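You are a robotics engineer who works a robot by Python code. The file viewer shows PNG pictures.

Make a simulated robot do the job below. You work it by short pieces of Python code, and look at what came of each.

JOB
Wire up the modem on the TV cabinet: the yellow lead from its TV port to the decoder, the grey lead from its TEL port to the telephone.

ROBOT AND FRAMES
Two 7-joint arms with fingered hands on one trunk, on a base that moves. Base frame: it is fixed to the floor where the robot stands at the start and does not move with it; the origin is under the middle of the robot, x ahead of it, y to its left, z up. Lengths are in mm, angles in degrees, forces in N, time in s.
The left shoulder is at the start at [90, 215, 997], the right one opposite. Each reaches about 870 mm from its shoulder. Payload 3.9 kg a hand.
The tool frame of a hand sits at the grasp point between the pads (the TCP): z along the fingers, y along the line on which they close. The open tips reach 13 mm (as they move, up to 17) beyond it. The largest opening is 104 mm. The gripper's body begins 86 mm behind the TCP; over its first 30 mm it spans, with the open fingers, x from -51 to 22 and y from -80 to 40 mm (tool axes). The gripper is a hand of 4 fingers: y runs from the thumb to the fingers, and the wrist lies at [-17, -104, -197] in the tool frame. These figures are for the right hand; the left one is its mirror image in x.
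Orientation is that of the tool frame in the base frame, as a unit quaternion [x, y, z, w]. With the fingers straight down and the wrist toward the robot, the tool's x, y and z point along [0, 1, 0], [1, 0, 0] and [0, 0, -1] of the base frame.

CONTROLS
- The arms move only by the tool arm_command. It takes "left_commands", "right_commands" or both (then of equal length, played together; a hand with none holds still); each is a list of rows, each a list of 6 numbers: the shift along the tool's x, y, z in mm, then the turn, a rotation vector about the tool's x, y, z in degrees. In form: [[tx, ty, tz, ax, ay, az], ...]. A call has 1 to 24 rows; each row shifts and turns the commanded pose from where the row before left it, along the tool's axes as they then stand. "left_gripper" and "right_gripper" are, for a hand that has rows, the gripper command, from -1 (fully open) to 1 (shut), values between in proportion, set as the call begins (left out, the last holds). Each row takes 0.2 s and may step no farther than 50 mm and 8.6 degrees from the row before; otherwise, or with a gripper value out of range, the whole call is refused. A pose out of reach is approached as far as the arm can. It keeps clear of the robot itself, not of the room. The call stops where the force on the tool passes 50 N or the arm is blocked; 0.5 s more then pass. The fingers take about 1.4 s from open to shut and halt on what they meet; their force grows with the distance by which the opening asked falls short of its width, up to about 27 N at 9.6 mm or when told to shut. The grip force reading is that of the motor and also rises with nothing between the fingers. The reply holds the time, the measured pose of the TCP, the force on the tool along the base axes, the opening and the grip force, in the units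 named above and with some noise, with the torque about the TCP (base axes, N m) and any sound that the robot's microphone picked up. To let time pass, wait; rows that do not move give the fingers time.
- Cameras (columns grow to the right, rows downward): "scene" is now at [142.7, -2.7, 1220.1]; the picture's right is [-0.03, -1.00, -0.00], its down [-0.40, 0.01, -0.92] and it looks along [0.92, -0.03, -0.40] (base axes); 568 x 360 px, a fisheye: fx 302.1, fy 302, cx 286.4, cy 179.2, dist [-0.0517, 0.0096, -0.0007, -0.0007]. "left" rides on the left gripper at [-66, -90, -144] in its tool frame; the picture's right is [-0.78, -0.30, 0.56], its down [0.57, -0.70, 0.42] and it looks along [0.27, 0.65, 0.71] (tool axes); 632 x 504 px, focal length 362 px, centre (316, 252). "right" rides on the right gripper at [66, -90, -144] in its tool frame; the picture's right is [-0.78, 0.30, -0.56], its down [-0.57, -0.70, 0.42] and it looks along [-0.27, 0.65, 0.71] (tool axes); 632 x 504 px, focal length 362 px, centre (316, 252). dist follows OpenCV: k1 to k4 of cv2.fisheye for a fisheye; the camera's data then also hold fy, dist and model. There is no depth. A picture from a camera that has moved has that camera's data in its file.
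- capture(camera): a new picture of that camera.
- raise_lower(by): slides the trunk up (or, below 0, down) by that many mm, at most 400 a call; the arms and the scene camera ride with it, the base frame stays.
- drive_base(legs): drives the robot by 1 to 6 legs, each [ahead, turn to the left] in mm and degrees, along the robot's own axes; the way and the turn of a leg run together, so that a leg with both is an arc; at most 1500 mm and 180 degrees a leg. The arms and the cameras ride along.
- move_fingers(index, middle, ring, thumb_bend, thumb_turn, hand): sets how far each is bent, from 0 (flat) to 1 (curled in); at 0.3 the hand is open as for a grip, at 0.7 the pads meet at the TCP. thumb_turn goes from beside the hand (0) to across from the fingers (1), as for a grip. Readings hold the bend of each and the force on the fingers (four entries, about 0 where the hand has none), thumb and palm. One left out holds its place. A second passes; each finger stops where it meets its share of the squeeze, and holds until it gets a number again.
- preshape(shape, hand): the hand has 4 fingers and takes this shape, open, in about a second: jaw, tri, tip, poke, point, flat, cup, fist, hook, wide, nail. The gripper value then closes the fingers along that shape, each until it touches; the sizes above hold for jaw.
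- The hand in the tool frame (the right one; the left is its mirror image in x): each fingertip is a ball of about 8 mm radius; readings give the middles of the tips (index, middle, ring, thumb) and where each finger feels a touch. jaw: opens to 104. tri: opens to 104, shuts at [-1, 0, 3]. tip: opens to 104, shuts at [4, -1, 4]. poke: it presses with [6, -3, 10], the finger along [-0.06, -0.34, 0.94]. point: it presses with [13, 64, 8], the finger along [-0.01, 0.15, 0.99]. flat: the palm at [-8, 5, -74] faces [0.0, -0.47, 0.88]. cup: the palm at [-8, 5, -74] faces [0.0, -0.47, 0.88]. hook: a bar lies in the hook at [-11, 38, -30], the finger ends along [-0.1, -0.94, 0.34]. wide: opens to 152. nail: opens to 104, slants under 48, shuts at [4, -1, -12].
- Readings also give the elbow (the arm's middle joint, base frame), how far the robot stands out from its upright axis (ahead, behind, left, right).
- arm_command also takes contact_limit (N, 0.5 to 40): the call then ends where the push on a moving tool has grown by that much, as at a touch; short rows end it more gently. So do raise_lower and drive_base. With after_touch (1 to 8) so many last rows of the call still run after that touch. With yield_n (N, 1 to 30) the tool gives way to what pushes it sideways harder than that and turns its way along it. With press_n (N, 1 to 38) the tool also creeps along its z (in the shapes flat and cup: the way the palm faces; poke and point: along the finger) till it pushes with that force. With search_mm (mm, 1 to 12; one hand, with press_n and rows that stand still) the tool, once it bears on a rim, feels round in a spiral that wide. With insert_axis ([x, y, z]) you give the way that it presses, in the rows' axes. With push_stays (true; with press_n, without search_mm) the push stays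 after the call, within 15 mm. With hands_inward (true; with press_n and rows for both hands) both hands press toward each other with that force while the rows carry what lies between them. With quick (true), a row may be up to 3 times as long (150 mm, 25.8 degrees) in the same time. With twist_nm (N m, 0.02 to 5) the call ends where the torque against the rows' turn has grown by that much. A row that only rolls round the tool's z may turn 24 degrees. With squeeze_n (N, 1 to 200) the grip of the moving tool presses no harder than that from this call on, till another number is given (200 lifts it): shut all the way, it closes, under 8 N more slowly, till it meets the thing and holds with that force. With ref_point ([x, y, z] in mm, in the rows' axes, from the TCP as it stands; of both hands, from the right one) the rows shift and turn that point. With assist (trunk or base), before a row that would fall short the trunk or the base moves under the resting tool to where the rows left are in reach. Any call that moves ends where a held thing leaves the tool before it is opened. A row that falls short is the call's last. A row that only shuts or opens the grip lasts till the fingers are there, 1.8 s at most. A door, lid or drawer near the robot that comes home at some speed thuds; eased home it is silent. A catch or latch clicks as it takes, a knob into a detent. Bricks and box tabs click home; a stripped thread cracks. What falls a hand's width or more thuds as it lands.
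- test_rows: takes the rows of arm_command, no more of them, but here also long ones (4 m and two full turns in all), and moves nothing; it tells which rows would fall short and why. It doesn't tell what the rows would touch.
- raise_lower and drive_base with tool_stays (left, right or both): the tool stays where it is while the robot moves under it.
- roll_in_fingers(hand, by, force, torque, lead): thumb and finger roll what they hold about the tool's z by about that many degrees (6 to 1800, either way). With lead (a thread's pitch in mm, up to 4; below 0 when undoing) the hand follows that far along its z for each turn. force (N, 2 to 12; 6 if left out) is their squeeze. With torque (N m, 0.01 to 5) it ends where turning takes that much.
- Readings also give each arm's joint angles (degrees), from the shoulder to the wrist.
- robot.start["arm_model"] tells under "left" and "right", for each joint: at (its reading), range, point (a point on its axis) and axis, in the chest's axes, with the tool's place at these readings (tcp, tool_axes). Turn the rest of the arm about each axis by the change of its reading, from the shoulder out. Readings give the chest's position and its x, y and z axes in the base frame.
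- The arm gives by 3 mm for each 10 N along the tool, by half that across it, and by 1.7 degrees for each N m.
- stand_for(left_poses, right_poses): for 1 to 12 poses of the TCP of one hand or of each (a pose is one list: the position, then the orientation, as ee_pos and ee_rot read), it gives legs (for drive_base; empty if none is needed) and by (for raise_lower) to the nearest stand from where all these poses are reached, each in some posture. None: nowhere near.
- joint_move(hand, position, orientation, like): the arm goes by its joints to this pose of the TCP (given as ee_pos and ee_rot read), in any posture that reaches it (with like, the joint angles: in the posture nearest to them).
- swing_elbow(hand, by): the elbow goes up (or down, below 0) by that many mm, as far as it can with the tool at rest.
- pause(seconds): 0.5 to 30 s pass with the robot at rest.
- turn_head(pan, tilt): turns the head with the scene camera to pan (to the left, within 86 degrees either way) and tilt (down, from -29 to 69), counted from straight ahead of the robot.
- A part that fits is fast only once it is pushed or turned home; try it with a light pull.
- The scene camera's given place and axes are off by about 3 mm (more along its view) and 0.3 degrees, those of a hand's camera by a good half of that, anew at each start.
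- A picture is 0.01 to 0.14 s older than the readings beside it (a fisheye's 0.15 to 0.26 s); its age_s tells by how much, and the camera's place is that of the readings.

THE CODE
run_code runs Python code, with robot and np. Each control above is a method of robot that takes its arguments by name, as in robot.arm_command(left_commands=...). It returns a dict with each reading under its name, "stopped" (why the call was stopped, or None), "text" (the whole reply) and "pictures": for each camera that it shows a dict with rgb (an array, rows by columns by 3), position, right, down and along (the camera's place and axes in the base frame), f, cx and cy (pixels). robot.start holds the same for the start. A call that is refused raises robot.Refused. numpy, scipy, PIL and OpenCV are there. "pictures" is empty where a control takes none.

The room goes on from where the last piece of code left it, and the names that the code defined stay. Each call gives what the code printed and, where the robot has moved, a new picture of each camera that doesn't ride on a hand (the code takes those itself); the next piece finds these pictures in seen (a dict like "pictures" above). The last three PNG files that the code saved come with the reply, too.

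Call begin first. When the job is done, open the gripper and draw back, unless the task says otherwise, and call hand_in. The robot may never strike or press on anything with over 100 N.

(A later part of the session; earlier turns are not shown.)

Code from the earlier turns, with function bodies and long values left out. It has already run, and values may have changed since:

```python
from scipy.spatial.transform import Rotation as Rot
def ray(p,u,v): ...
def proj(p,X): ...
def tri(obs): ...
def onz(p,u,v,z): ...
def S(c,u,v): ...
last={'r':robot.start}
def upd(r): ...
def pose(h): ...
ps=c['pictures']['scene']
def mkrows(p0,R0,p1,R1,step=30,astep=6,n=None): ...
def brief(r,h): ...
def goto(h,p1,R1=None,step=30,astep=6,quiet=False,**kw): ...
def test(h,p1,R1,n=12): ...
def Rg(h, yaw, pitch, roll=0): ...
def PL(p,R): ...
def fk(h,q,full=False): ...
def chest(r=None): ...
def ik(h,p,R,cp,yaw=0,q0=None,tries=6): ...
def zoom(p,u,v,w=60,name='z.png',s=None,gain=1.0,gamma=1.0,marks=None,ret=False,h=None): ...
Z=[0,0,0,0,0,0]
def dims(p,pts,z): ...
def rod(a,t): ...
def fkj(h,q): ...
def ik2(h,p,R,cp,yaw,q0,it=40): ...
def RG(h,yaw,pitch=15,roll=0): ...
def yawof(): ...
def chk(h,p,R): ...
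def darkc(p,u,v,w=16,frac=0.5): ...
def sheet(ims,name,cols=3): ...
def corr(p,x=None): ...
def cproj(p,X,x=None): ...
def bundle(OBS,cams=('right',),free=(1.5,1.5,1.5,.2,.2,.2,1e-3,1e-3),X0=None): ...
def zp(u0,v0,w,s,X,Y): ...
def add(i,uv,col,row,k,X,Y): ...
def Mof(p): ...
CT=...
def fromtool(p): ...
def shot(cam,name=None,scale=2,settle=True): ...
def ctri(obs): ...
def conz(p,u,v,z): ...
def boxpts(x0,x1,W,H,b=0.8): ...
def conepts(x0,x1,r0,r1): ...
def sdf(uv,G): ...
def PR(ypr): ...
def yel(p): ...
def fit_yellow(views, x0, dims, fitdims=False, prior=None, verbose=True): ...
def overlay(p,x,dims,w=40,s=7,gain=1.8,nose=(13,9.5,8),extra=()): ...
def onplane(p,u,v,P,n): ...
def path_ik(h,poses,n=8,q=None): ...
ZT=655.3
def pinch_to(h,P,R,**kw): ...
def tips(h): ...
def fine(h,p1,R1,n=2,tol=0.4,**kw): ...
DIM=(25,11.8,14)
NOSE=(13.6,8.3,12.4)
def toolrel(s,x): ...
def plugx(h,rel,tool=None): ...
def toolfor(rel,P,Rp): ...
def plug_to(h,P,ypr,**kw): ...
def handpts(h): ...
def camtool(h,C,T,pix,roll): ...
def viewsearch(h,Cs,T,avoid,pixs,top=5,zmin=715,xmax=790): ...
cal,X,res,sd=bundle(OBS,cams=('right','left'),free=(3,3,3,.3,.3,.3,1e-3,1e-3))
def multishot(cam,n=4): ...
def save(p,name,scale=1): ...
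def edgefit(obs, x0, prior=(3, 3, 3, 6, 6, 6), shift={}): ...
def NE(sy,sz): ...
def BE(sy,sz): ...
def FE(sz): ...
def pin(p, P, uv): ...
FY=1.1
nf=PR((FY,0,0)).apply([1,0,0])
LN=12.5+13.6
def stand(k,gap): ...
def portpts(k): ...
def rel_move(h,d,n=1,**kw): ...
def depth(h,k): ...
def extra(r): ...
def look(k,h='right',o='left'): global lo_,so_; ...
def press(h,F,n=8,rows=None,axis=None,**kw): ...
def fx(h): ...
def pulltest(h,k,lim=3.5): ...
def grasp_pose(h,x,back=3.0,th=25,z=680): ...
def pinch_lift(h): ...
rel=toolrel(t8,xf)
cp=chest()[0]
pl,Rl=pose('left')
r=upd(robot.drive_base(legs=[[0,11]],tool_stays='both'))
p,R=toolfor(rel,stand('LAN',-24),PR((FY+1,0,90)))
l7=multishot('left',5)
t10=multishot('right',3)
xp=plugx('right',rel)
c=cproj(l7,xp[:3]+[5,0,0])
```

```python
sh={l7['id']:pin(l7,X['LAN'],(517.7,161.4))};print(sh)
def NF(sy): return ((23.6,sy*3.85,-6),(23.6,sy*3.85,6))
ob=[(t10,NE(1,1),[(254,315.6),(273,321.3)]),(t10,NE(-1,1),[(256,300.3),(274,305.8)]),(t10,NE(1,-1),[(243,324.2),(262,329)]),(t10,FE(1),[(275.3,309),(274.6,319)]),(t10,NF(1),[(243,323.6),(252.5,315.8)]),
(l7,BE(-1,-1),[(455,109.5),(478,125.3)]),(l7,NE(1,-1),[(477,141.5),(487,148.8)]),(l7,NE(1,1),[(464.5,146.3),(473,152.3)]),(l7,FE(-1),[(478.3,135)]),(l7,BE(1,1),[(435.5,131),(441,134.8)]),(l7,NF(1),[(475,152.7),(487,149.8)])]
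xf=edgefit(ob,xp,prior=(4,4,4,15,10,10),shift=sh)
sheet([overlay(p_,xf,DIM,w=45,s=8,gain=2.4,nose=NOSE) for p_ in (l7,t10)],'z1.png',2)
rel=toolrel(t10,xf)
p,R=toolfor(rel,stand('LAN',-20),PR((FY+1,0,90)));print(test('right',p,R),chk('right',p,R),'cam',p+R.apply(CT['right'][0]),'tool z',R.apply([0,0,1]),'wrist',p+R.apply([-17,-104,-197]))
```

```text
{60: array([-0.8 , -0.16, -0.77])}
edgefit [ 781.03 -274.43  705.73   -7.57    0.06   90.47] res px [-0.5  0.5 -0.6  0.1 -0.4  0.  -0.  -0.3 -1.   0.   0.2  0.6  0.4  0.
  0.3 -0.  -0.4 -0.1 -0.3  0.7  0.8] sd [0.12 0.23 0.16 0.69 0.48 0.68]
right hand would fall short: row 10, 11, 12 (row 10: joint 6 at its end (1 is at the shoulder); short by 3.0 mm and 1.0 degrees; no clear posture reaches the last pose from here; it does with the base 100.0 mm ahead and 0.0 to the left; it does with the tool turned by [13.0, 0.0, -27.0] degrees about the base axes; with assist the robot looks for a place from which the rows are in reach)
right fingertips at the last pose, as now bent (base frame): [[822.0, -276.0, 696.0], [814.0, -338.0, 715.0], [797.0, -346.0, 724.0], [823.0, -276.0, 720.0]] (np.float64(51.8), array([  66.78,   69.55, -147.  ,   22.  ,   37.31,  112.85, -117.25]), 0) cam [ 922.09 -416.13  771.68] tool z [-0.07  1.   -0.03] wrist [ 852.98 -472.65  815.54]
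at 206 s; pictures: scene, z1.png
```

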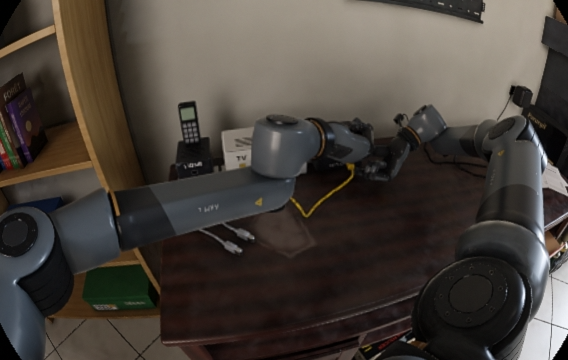

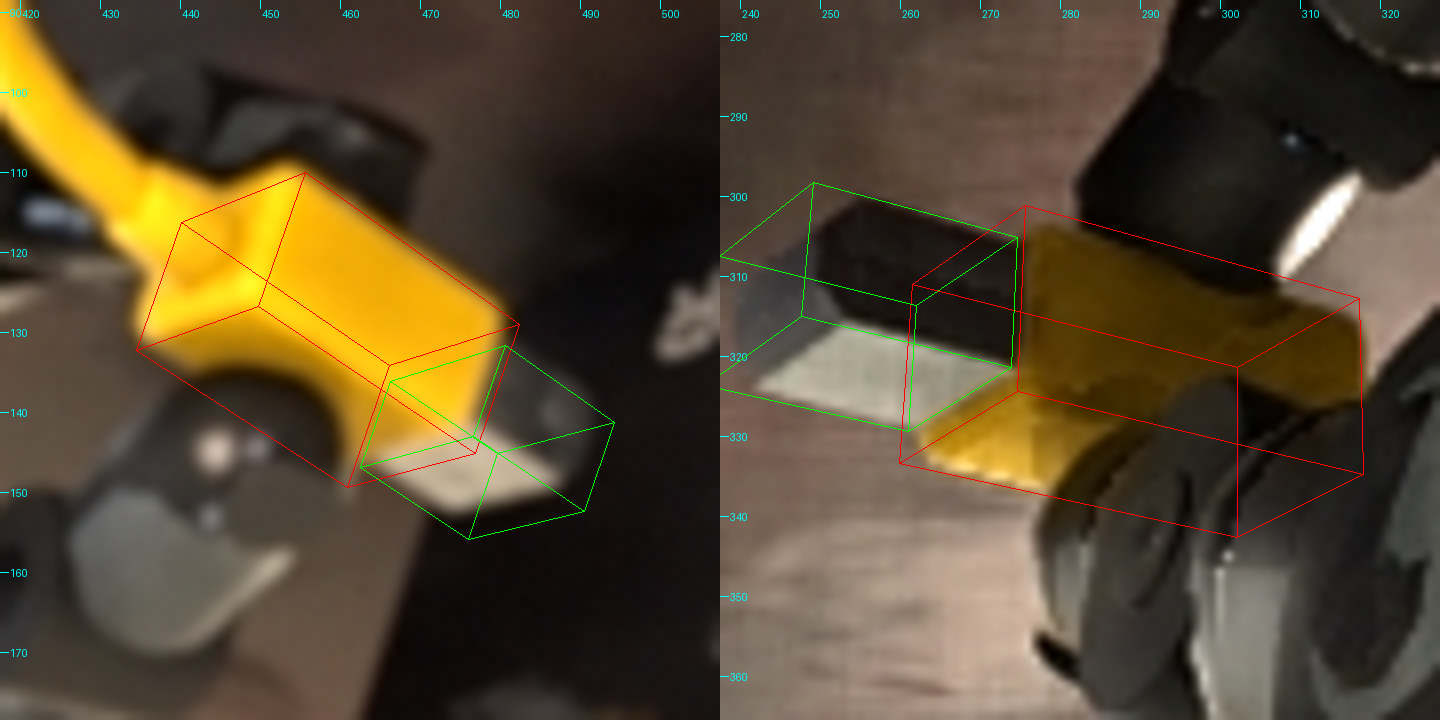

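```python
def tip_to(h,k,gap,ypr,off=(0,0),**kw):
    R_=PR(ypr);T=X[k]-nf*gap+np.cross([0,0,1],nf)*off[0]+[0,0,off[1]]
    return goto(h,*toolfor(rel,T-R_.apply([LN,0,0]),R_),**kw)
xf[3]-=1.5;rel=toolrel(t10,xf)
tip_to('right','LAN',5,(-6,0,90),step=6,contact_limit=3,quiet=True);depth('right','LAN')
tip_to('right','LAN',3,(-6,0,90),step=2,quiet=True);depth('right','LAN')
l8=multishot('left',4);t11=multishot('right',2);xp=plugx('right',rel);depth('right','LAN')
sheet([overlay(p_,xp,DIM,w=45,s=9,gain=2.4,nose=NOSE,extra=portpts('LAN')) for p_ in (l8,t11)],'z1.png',2)
zoom(l8,505,155,30,s=15,gain=2.4,gamma=0.8,name='z2.png')
```

```text
nose depth -4.5  side 1.8  up 0.2 [-6.1  0.1 90. ] [7.1, 8.8, 3.9] [0.4, -14.5, 3.1]
nose depth -3.6  side -0.9  up 0.1 [-6.2  0.2 90. ] [7.1, 8.8, 3.9] [0.4, -14.5, 3.1]
shot 62 left
shot 63 right
nose depth -3.6  side -0.9  up 0.2 [-6.2  0.2 90. ] [7.1, 8.8, 3.9] [0.4, -14.5, 3.1]
at 209 s; pictures: scene, z1.png, z2.png
```

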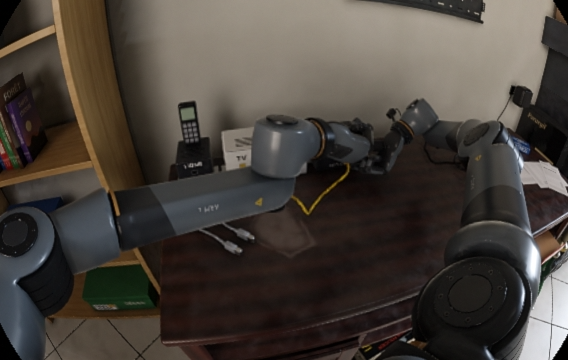

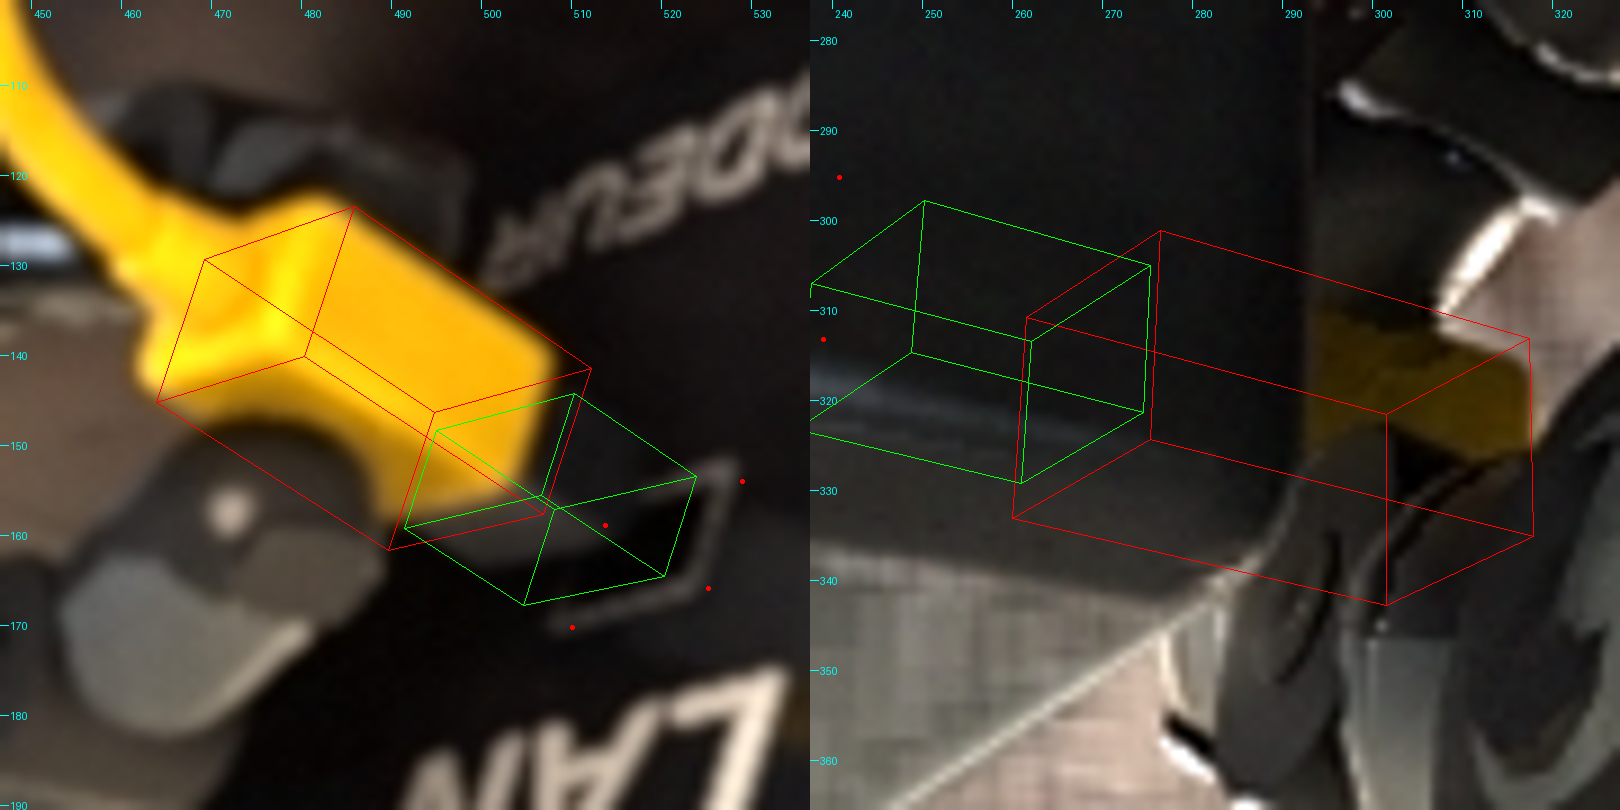

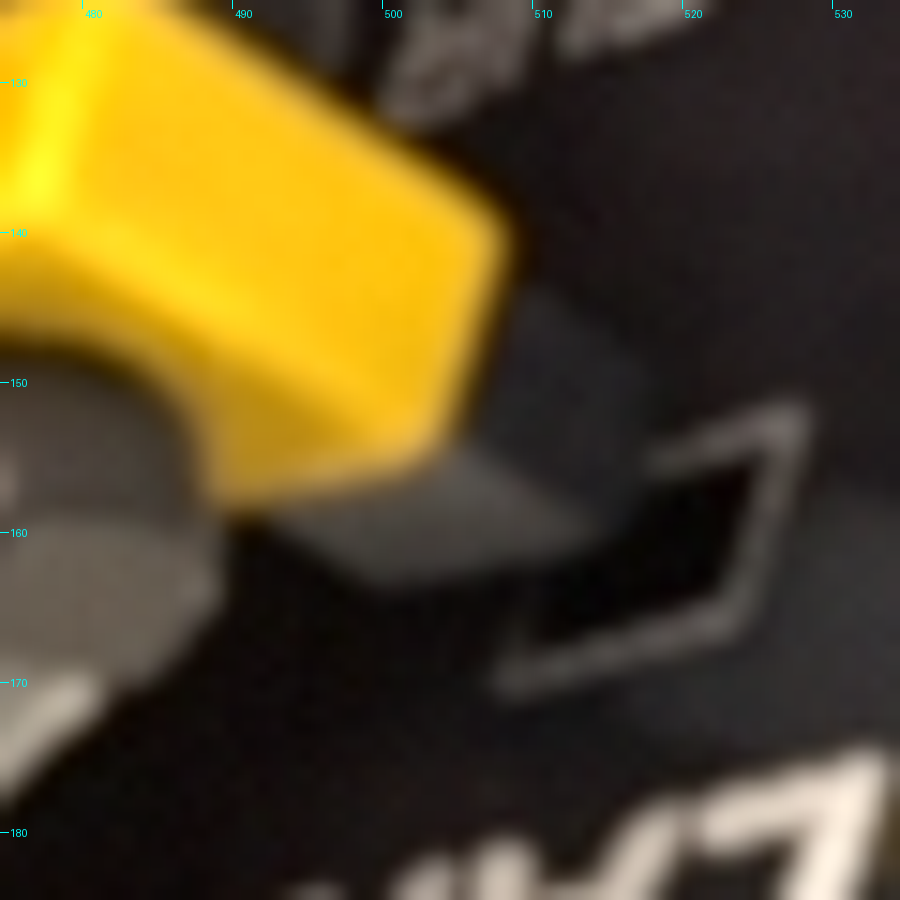

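```python
r=rel_move('right',nf*1.5+[0,0.6,0.3],1);depth('right','LAN')
r=rel_move('right',nf*10,8,contact_limit=3.5);depth('right','LAN');extra(r)
l8=multishot('left',4);xp=plugx('right',rel);depth('right','LAN');brief(last['r'],'right')
zoom(l8,495,150,45,s=10,gain=2.4,gamma=0.8,name='z2.png')
```

```text
right t 209.7 pos [795.9, -278.2, 705.9] F [0.5, 0.1, -0.5] T [0.01, 0.0, -0.01] open 5.2 ff [11.9, 0.0, 0.0, 0.0, 11.4, 0.0] stop None
nose depth -2.4  side -0.7  up 0.2 [-6.1  0.1 90. ] [7.1, 8.8, 3.9] [0.4, -14.5, 3.1]
right t 211.9 pos [805.0, -276.9, 705.7] F [-0.4, 0.6, -0.7] T [0.0, -0.03, 0.0] open 3.4 ff [22.7, 0.1, 0.0, 0.0, 22.6, 0.0] stop stopped in row 8 (right hand): the force on the tool changed by as much as was asked; the commanded pose now lies on the row's line, as far along as the tool got
nose depth 6.8  side 0.4  up -0.0 [-6.1  0.1 90. ] [7.0, 7.1, 3.5] [-0.5, -13.4, 2.3]
["stopped in row 8 (right hand): the force on the tool changed by as much as was asked; the commanded pose now lies on the row's line, as far along as the tool got"]
shot 64 left
nose depth 6.5  side 0.5  up 0.4 [-5.9 -0.  90.1] [7.2, 7.6, 3.8] [0.9, -14.2, 3.0]
right t 212.4 pos [804.7, -276.9, 706.0] F [-0.4, 1.1, -0.3] T [-0.01, -0.03, 0.05] open 3.7 ff [13.3, 0.1, 0.1, 0.1, 14.0, 0.1] stop None
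at 212 s; pictures: scene, z2.png
```

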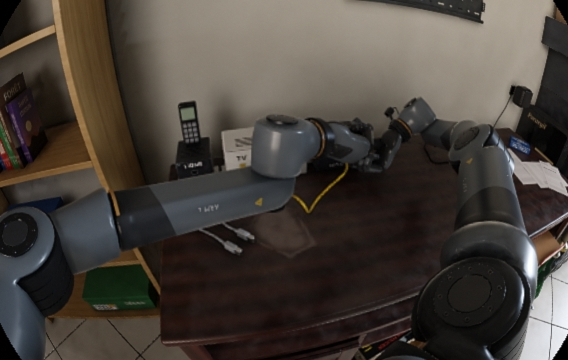

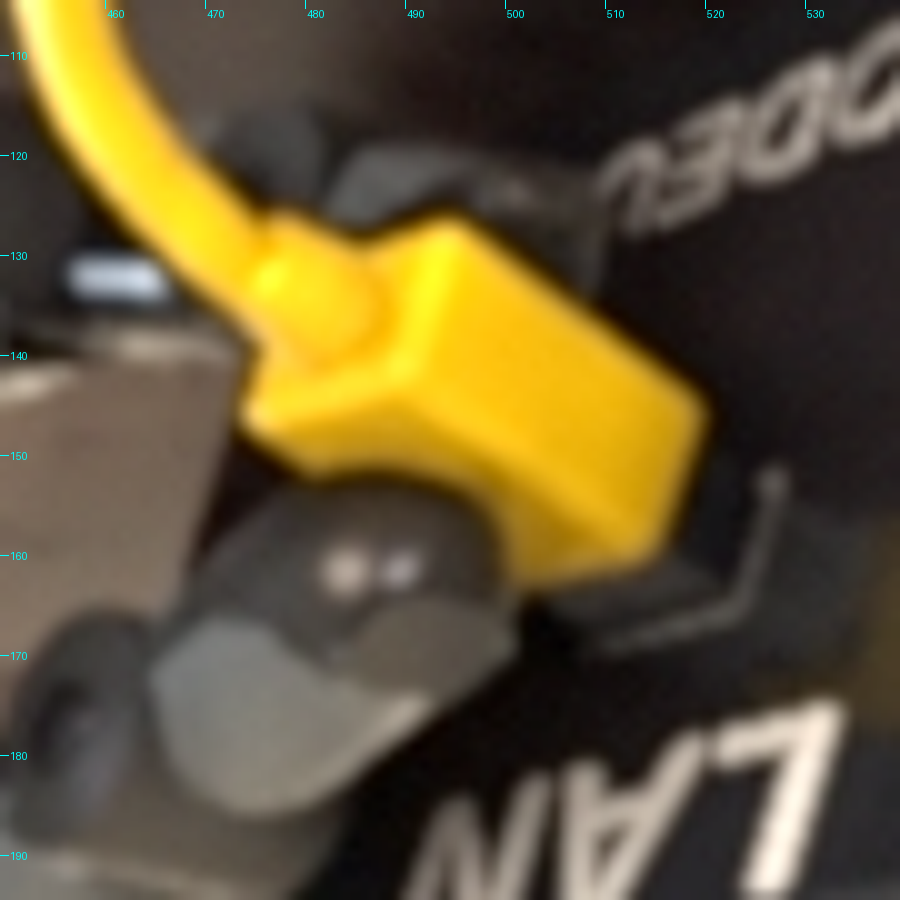

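```python
def pinchc(h):
    t=np.array(last['r'][h+'_fingertips']);return (t[0]+t[3])/2
def swing(h,ang,shift,n=6,F=None,**kw):
    p,R=pose(h);rows=[];rv=np.radians(ang)*R.inv().apply([0,0,1.])/n
    for i in range(n):
        rows.append(list(map(float,list(R.inv().apply(np.array(shift,float)/n))+list(np.degrees(rv)))));R=R*Rot.from_rotvec(rv)
    ref=list(map(float,pinchc(h)))
    if F: return press(h,F,rows=rows,ref_point=ref,**kw)
    r=upd(robot.arm_command(**{h+'_commands':rows},ref_point=ref,**kw));brief(r,h);extra(r);return r
def pinchw(h):
    p,R=pose(h);d=p+R.apply(pinchc(h));return d
print(pinchw('right'),X['LAN'])
r=swing('right',0,nf*2+[0,-2.5,0],2);print(pinchw('right'))
r=swing('right',-16,[0,-0.5,0],8,F=5);print(pinchw('right'),r['right_joint angles'])
l8=multishot('left',4);brief(last['r'],'right')
zoom(l8,495,150,45,s=10,gain=2.4,gamma=0.8,name='z2.png')
t11=shot('right');zoom(t11,285,315,55,s=7,gain=2.4,name='z1.png')
```

```text
[ 809.8  -273.67  707.57] [ 831.29 -271.66  706.7 ]
right t 213.3 pos [805.7, -279.7, 704.4] F [-2.7, 1.8, -0.2] T [-0.01, 0.0, 0.03] open 4.2 ff [21.9, 0.0, 0.1, 0.0, 21.4, 0.1] stop None
[]
[ 809.57 -276.62  705.83]
right t 215.3 pos [806.6, -276.6, 704.2] F [-5.0, 4.0, -0.9] T [-0.02, 0.02, 0.15] open 3.2 ff [25.8, 0.1, 0.1, 0.1, 24.5, 0.1] stop None
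[]
[ 811.2  -274.13  705.32] [60.1, 96.9, -106.6, 61.4, 3.6, 78.8, -97.8]
shot 65 left
right t 215.8 pos [806.7, -276.6, 704.4] F [-5.4, 4.9, -2.1] T [0.01, 0.04, 0.11] open 3.4 ff [27.5, 0.0, 0.0, 0.0, 26.7, 0.0] stop None
shot 66 right
at 216 s; pictures: scene, z2.png, z1.png
```

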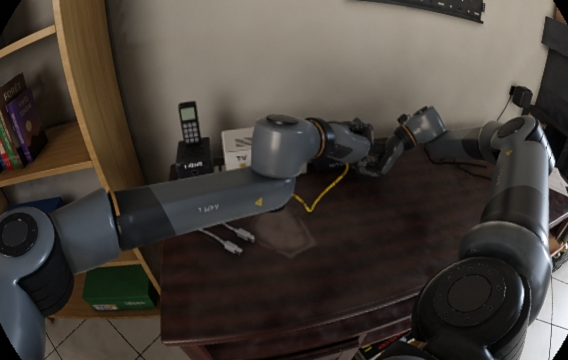

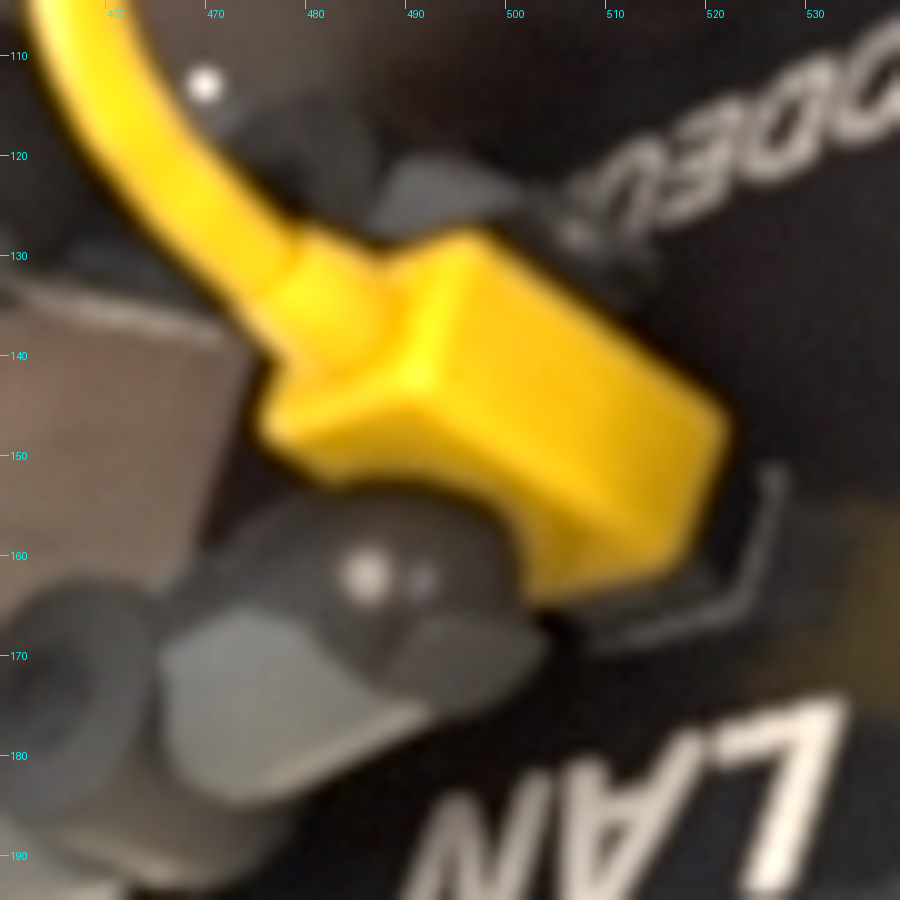

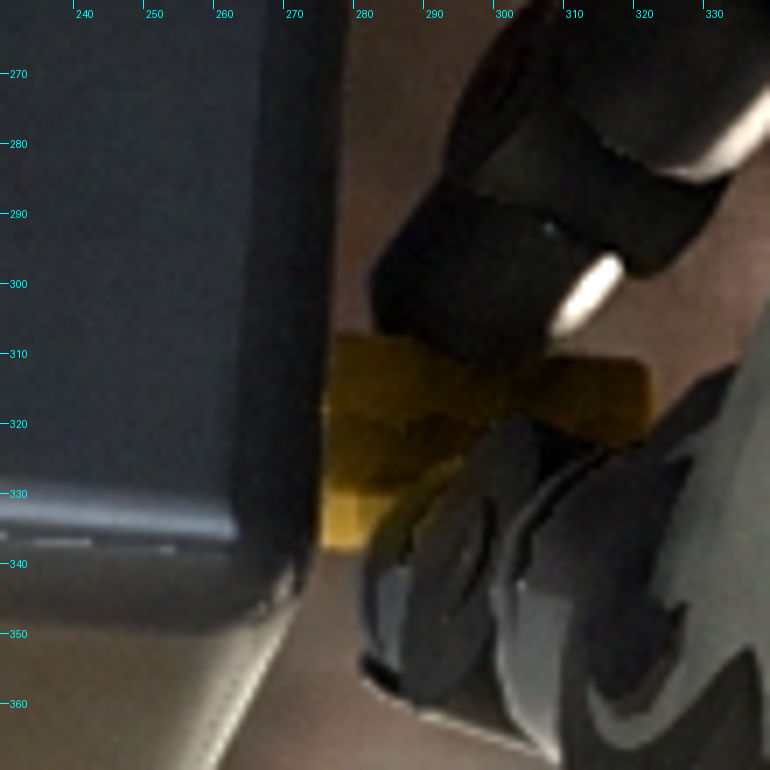

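```python
def swing_about(h,P,ang,n=4,F=None,axis=(0,0,1.),**kw):
    p,R=pose(h);rv=np.radians(ang)*R.inv().apply(axis)/n
    rows=[[0,0,0]+list(map(float,np.degrees(rv)))]*n;ref=list(map(float,R.inv().apply(np.array(P)-p)))
    if F: return press(h,F,rows=rows,ref_point=ref,**kw)
    r=upd(robot.arm_command(**{h+'_commands':rows},ref_point=ref,**kw));brief(r,h);extra(r);return r
r=swing_about('right',pinchw('right')+nf*12,8,5,F=6);print(pinchw('right'))
l8=multishot('left',4);brief(last['r'],'right')
xi=np.r_[X['LAN']-nf*(12.5+5),FY,0,90]
overlay(l8,xi,DIM,w=45,s=10,gain=2.0,nose=NOSE,extra=portpts('LAN')).save('z2.png')
```

```text
right t 217.6 pos [807.0, -279.5, 706.2] F [-5.0, 3.0, 0.4] T [-0.05, 0.03, 0.09] open 3.1 ff [27.3, 0.1, 0.1, 0.1, 27.8, 0.0] stop None
[]
[ 811.35 -276.72  706.93]
shot 67 left
right t 218.1 pos [806.9, -279.5, 706.3] F [-4.7, 2.3, 0.8] T [-0.02, -0.03, 0.12] open 3.1 ff [27.3, 0.0, 0.0, 0.1, 27.5, 0.1] stop None
at 218 s; pictures: scene, z2.png
```

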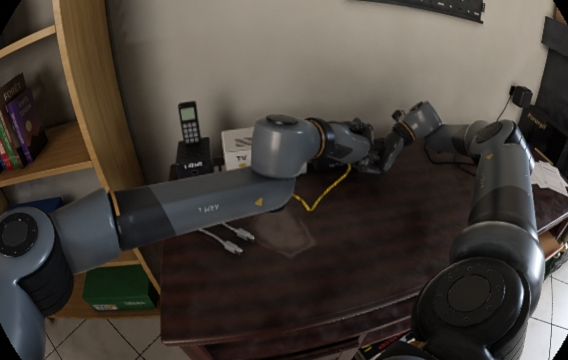

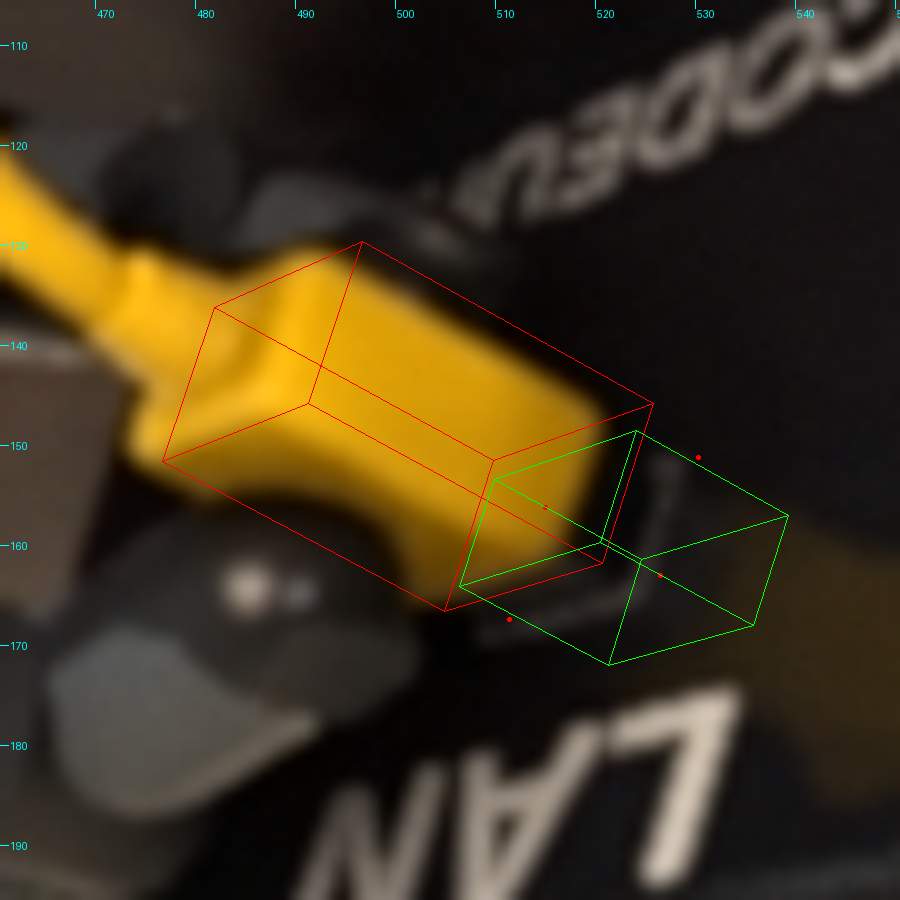

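```python
print(test('right',pose('right')[0]+nf*18,pose('right')[1]))
r=press('right',19,7);print(pinchw('right'),r.get('right_touch'))
l8=multishot('left',4);brief(last['r'],'right')
xi=np.r_[X['LAN']-nf*(12.5),FY,0,90]
overlay(l8,xi,DIM,w=45,s=10,gain=2.0,nose=NOSE,extra=portpts('LAN')).save('z2.png')
```

```text
every row is in reach
right fingertips at the last pose, as now bent (base frame): [[832.0, -279.0, 696.0], [807.0, -337.0, 713.0], [790.0, -339.0, 722.0], [832.0, -279.0, 717.0]]
right t 219.8 pos [814.1, -280.5, 705.3] F [-13.0, 3.3, 1.1] T [-0.02, 0.0, 0.11] open 3.1 ff [25.9, 0.0, 0.1, 0.0, 27.1, 0.0] stop None
['heard: snap']
[ 818.45 -277.76  706.18] [[5.8, 4.2, 3.8], None, None, [1.4, -7.4, 2.9]]
shot 68 left
right t 220.3 pos [814.0, -280.2, 705.3] F [-12.9, 2.6, 1.6] T [0.01, 0.03, 0.1] open 3.1 ff [26.0, 0.0, 0.1, 0.1, 27.6, 0.0] stop None
at 220 s; pictures: scene, z2.png
```

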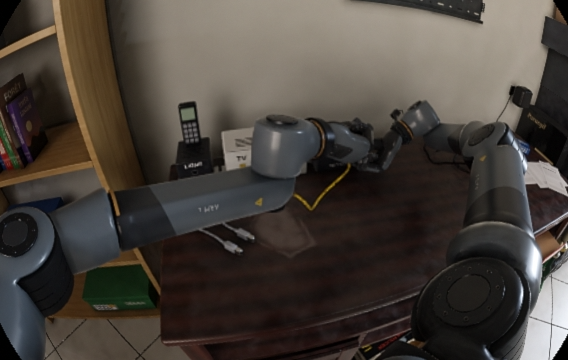

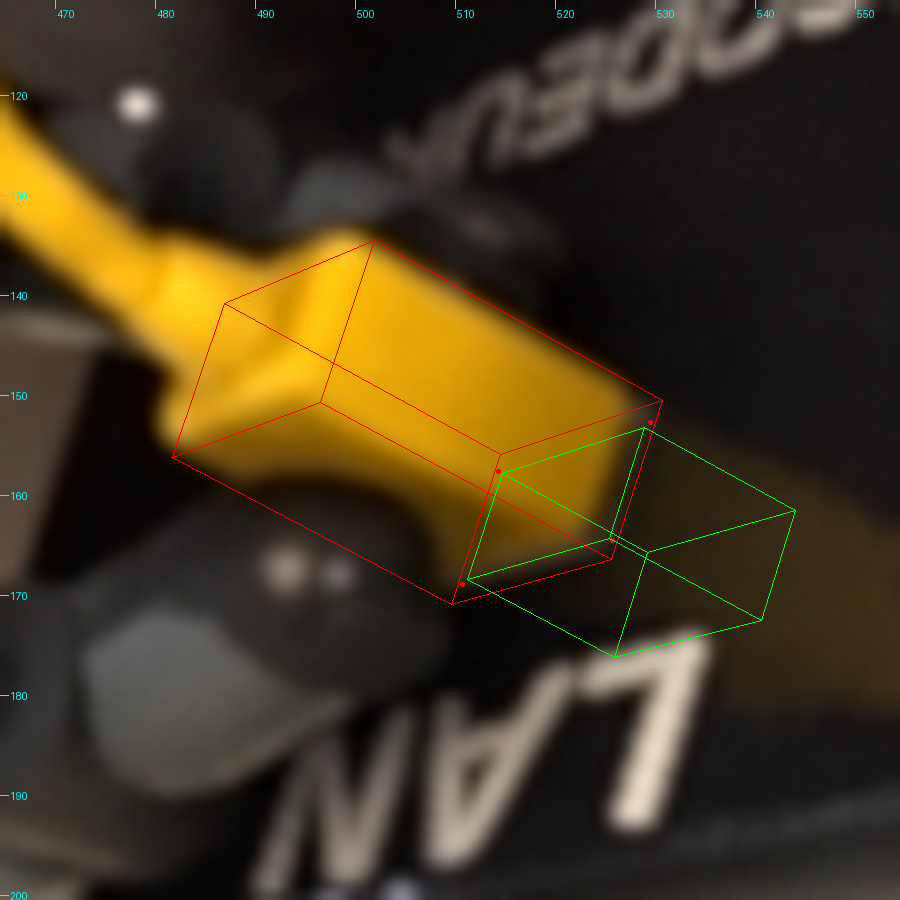

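```python
def pulltest(h,lim=3.5):
    for i in range(12):
        F=fx(h)@nf;print('F',round(F,1),pinchw(h))
        if F>lim: break
        r=rel_move(h,-nf*(3 if F<-6 else 1.5),1)
        if r.get('heard'): print(r['heard'])
    return F
pulltest('right')
l9=multishot('left',3)
r=upd(robot.arm_command(right_commands=[Z]*6,right_gripper=0.5));brief(r,'right');extra(r)
r=rel_move('right',[-10,-32,0],4,contact_limit=5);extra(r)
l10=multishot('left',3)
sheet([zoom(p_,495,150,45,s=8,gain=2.0,ret=True) for p_ in (l9,l10)],'z2.png',2)
r=rel_move('right',[-40,-10,70],6,contact_limit=5);extra(r)
```

```text
F -11.8 [ 818.66 -277.28  706.55]
right t 221.5 pos [812.8, -279.8, 706.1] F [-7.4, 2.9, 1.1] T [0.02, 0.01, 0.1] open 3.3 ff [27.9, 0.0, 0.1, 0.1, 28.3, 0.1] stop None
F -7.7 [ 817.59 -277.11  707.08]
right t 222.4 pos [813.3, -279.7, 706.8] F [-1.7, 3.4, 0.4] T [-0.01, -0.03, 0.06] open 3.7 ff [28.5, 0.0, 0.1, 0.0, 28.6, 0.0] stop None
F -1.5 [ 818.44 -276.78  708.04]
right t 223.3 pos [812.8, -279.5, 707.2] F [0.7, 3.1, 0.5] T [-0.01, -0.05, 0.02] open 3.7 ff [28.2, 0.1, 0.0, 0.0, 28.5, 0.0] stop None
F 1.4 [ 817.44 -277.18  707.65]
right t 224.3 pos [811.5, -279.4, 706.7] F [5.4, 3.1, 0.7] T [0.03, -0.06, 0.03] open 3.3 ff [26.0, 0.1, 0.1, 0.0, 27.1, 0.0] stop None
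F 4.5 [ 817.98 -276.71  708.23]
shot 69 left
right t 228.5 pos [812.8, -278.6, 706.3] F [0.0, 0.8, 0.1] T [-0.03, 0.0, -0.03] open 28.2 ff [0.1, 0.1, 0.0, 0.0, 0.1, 0.1] stop None
[]
right t 230.2 pos [800.6, -313.5, 706.3] F [0.4, 0.6, 0.4] T [-0.03, 0.0, -0.01] open 28.2 ff [0.0, 0.0, 0.0, 0.1, 0.1, 0.0] stop None
[]
shot 70 left
right t 234.3 pos [759.3, -322.2, 776.5] F [0.6, 0.2, 0.0] T [0.01, 0.0, -0.01] open 28.2 ff [0.1, 0.1, 0.0, 0.0, 0.1, 0.1] stop None
[]
at 234 s; pictures: scene, z2.png
```

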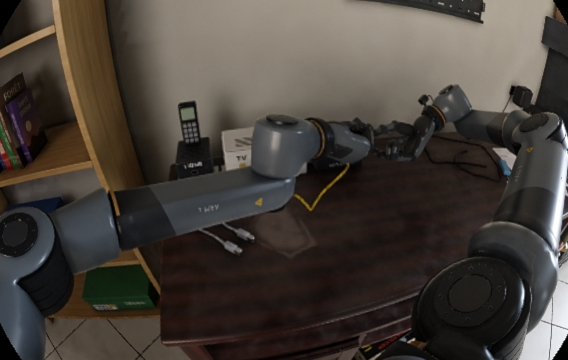

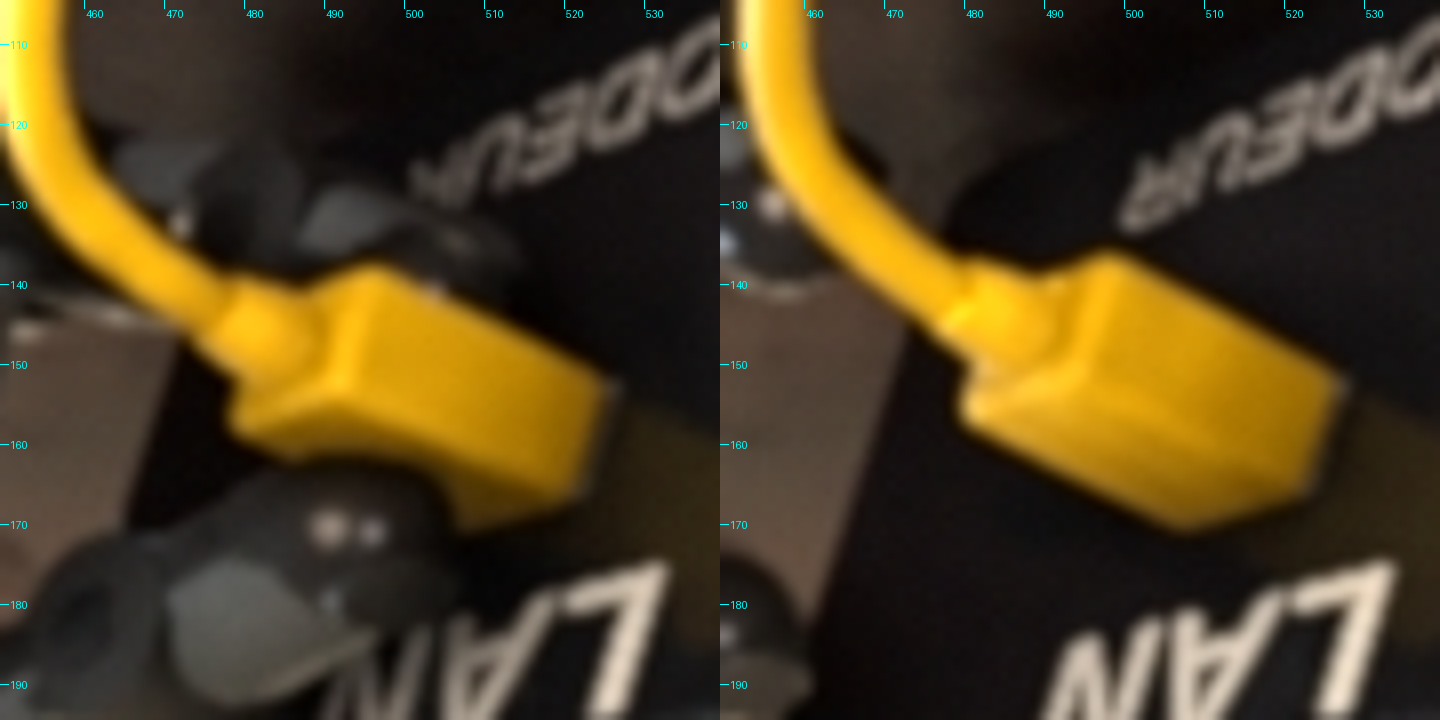

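```python
goto('right',(660,-400,850))
goto('left',(620,-20,900))
la=shot('left','v1.png',1.5)
r=upd(robot.raise_lower(by=60));extra(r)
r=upd(robot.drive_base(legs=[[0,-28]],tool_stays='both'));brief(r,'right');brief(r,'left');extra(r);print(r['chest position'],yawof(),r['right_joint angles'],r['left_joint angles'],r['left_elbow'])
upd(robot.turn_head(pan=3,tilt=42));sc=shot('scene','scene.png',2)
```

```text
right t 235.8 pos [661.3, -402.4, 849.3] F [0.3, 0.5, 0.3] T [0.03, -0.02, 0.02] open 28.2 ff [0.0, 0.0, 0.0, 0.0, 0.0, 0.0] stop None
  err [ 1.3 -2.4 -0.7] 0.0 q [64.7, 123.0, -105.3, 64.8, -9.3, 105.6, -101.4]
   ["right joints allow a turn about the tool's z of: [10.0, -70.0]"]
left t 238.1 pos [619.7, -18.4, 899.6] F [0.3, -0.2, 0.3] T [0.01, 0.0, 0.02] open 0.0 ff [0.0, 0.1, 0.0, 0.0, 0.0, 0.0] stop None
  err [-0.3  1.6 -0.4] 0.23 q [93.7, 50.5, -87.9, 119.1, 6.7, -0.5, -37.1]
   ["left joints allow a turn about the tool's z of: [110.0, -130.0]"]
shot 71 left
[]
right t 244.7 pos [659.0, -403.5, 908.3] F [-0.8, 0.0, 0.5] T [-0.01, 0.0, 0.0] open 28.3 ff [0.0, 0.0, 0.1, 0.1, 0.0, 0.0] stop None
left t 244.7 pos [619.7, -20.6, 959.4] F [1.0, 0.3, 0.1] T [0.03, 0.0, 0.02] open 0.0 ff [0.1, 0.0, 0.0, 0.0, 0.1, 0.0] stop None
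[]
[114.5, 0.5, 957.5] -5.227110359969353 [77.3, 80.0, -90.1, 50.1, -21.2, 105.1, -86.9] [76.3, 93.9, -79.7, 142.7, 3.1, -7.1, -35.0] [340.7, 464.6, 1037.2]
shot 72 scene
at 246 s; pictures: scene, v1.png, scene.png
```

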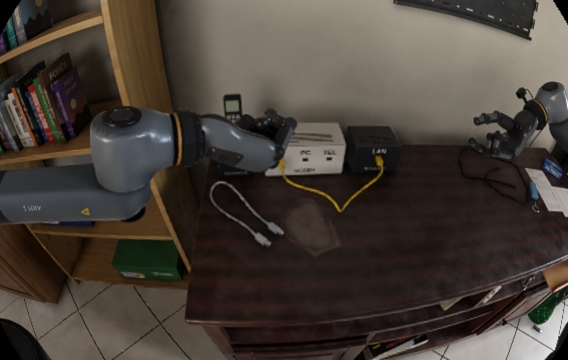

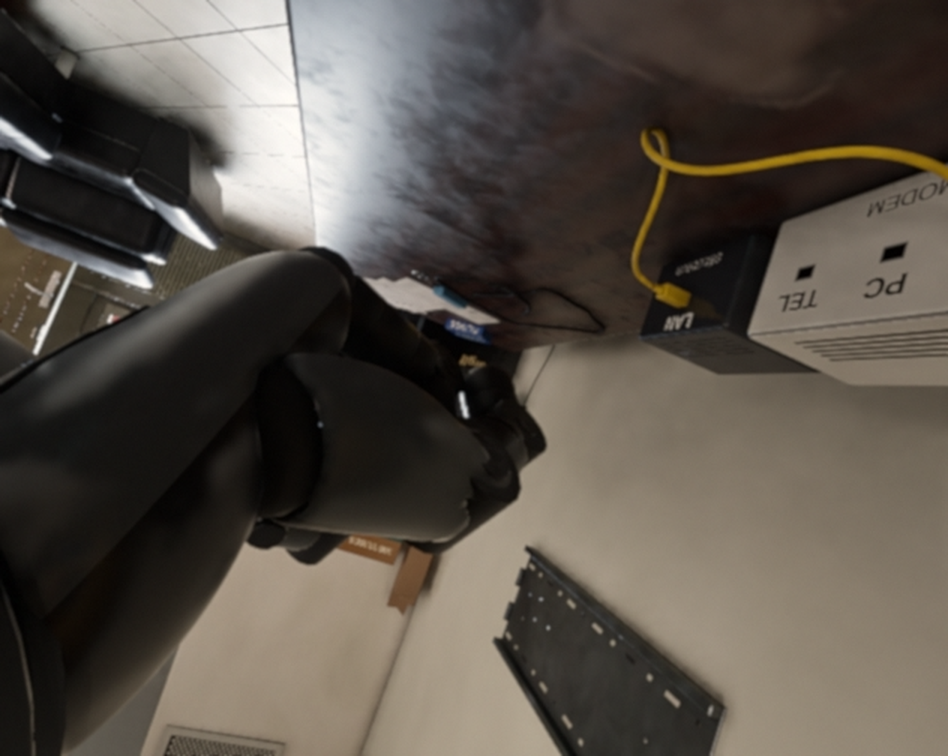

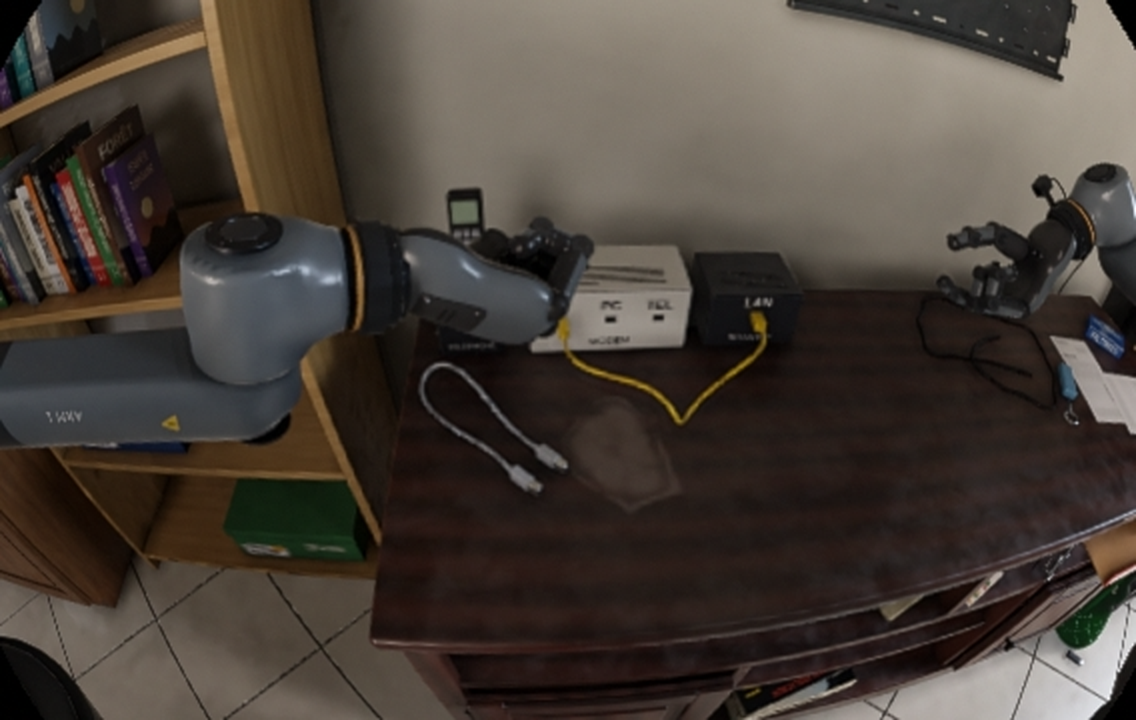

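```python
print('apex',ctri([(la,653/1.5,133/1.5),(sc,340.5,211)]))
# yellow left leg: match points along the scene curve with the left view
def curve3d(pa,A,pb,B):
    B=np.array(B,float);t=np.linspace(0,len(B)-1,200);Bi=np.c_[np.interp(t,range(len(B)),B[:,0]),np.interp(t,range(len(B)),B[:,1])]
    out=[]
    for u,v in A:
        c=[ctri([(pa,u,v),(pb,*b_)]) for b_ in Bi];j=int(np.argmin([e[1].sum() for e in c]));out.append(np.r_[c[j][0],c[j][1].sum()])
    return np.array(out)
print(curve3d(la,np.array([(940,168),(860,152),(760,165),(690,168),(655,152)])/1.5,sc,np.array([(565,338),(570,358),(590,371),(630,382),(655,395),(672,412),(681,422)])/2).round())
print(curve3d(la,np.array([(665,160),(655,205),(638,250),(642,280)])/1.5,sc,np.array([(681,422),(695,400),(720,378),(750,360),(765,345),(762,330)])/2).round())
g2=np.array([622,27,ZT+7,-133,0,0]);g1=np.array([650,0,ZT+7,-135,0,0])
upd(robot.preshape(shape='tip',hand='left'))
pg,Rgp=grasp_pose('left',g2,z=740)
seedL=[85,70,-75,110,-120,50,-130]
for seed in (seedL,last['r']['left_joint angles']):
    e,q,m,pt=ik2('left',pg,Rgp,chest()[0],yawof(),seed);print(e,q,m)
    path_ik('left',[(pg,Rgp)],q=q,n=1) if False else None
path_ik('left',[((600,60,850),RG('left',-45,20,-30)),((620,40,780),RG('left',-90,20,0)),(pg,Rgp),(pg-[0,0,75],Rgp),((600,-30,740),RG('left',-90,25,0)),((640,-100,750),RG('left',-30,25,-30)),((740,-135,740),RG('left',0,25,-90)),((822,-135,705),RG('left',0,20,-90))])
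```

```text
apex (array([ 693.55, -147.55,  670.51]), array([1.71, 1.71]))
[[ 774.  -25.  702.    0.]
 [ 767.  -64.  681.    0.]
 [ 741. -102.  685.    0.]
 [ 711. -122.  695.    0.]
 [ 694. -138.  686.    0.]]
[[ 712. -160.  673.    0.]
 [ 728. -183.  690.    0.]
 [ 748. -225.  706.    0.]
 [ 782. -266.  709.    0.]]
2.21980646867526e-13 [  60.06   76.62  -65.17  109.27  -86.04   40.88 -149.37] 22.63187336240182
4.186779239789824e-13 [ 47.01  74.1  -53.4  129.96  68.86 -48.01  57.1 ] 14.043358797923247
[600  60 850] err 0.0 margin 8 [ 99.  77. -84. 111. -77.  82. -53.] elbow [ 410.  408. 1079.] wrist [ 563.  102. 1066.]
[620  40 780] err 0.0 margin 21 [  92.   77.  -84.  123. -112.   63.  -78.] elbow [ 416.  413. 1055.] wrist [515.  96. 969.]
[627.65  33.22 741.13] err 0.0 margin 21 [  66.   78.  -73.  109.  -83.   38. -150.] elbow [399. 441. 984.] wrist [586. 162. 918.]
[627.65  33.22 666.13] err 0.0 margin 21 [  55.   72.  -69.  105.  -92.   34. -151.] elbow [403. 437. 934.] wrist [586. 162. 843.]
[600 -30 740] err 0.0 margin 22 [  78.   62.  -74.  122. -124.   69.  -67.] elbow [461. 377. 993.] wrist [495.  42. 923.]
[ 640 -100  750] err 0.0 margin 25 [ 97.  42. -89.  91. -89.  74. -19.] elbow [ 503.  262. 1039.] wrist [578. -63. 961.]
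[ 740 -135  740] err 0.0 margin 47 [ 61.  44. -69.  80. -67.  33. -29.] elbow [474. 328. 881.] wrist [668.  48. 845.]
[ 822 -135  705] err 0.0 margin 45 [ 63.  28. -68.  47. -49.  46. -58.] elbow [490. 251. 862.] wrist [766.  54. 810.]
at 247 s; pictures: scene
```

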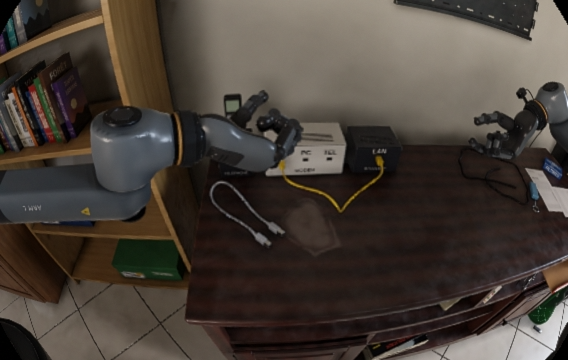

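```python
for P,R_ in [((620,60,860),RG('left',-45,20,-30)),((630,50,780),RG('left',-90,20,0))]:
    t=test('left',P,R_)
    if 'every row is in reach' not in t: print(t);break
    goto('left',P,R_,left_gripper=0.5)
u1=multishot('left',3);save(u1,'v0.png',1.5)
pg,Rgp=grasp_pose('left',g2,z=725)
t=test('left',pg+[15,15,0],Rgp);print(t)
if 'every row is in reach' in t:
    goto('left',pg+[15,15,0],Rgp);u2=multishot('left',3);save(u2,'v1.png',1.5)
```

```text
left t 252.0 pos [620.6, 59.7, 860.7] F [0.5, -0.4, -0.5] T [0.01, -0.02, 0.04] open 27.1 ff [0.0, 0.0, 0.1, 0.0, 0.0, 0.0] stop None
  err [ 0.6 -0.3  0.7] 0.28 q [130.1, 72.6, -122.1, 107.0, -62.7, 67.6, -61.5]
   ["left joints allow a turn about the tool's z of: [80.0, -250.0]"]
left t 254.3 pos [629.6, 50.8, 779.2] F [-0.3, 0.4, -0.3] T [0.02, 0.0, -0.03] open 27.1 ff [0.0, 0.0, 0.1, 0.0, 0.0, 0.0] stop None
  err [-0.4  0.8 -0.8] 0.36 q [126.1, 71.3, -123.8, 120.4, -102.8, 44.1, -73.8]
   ["left joints allow a turn about the tool's z of: [30.0, -360.0]"]
shot 73 left
every row is in reach
left fingertips at the last pose, as now bent (base frame): [[656.0, 30.0, 726.0], [654.0, 74.0, 764.0], [661.0, 94.0, 763.0], [623.0, 56.0, 725.0]]
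left t 256.6 pos [642.9, 48.0, 727.7] F [0.8, -0.2, 0.1] T [0.04, -0.01, -0.01] open 27.1 ff [0.0, 0.0, 0.0, 0.1, 0.0, 0.1] stop None
  err [ 0.25 -0.22  1.57] 0.4 q [93.0, 78.4, -110.1, 107.2, -60.6, 21.9, -166.7]
   ["left joints allow a turn about the tool's z of: [0.0, -360.0]"]
shot 74 left
at 257 s; pictures: scene, v0.png, v1.png
```

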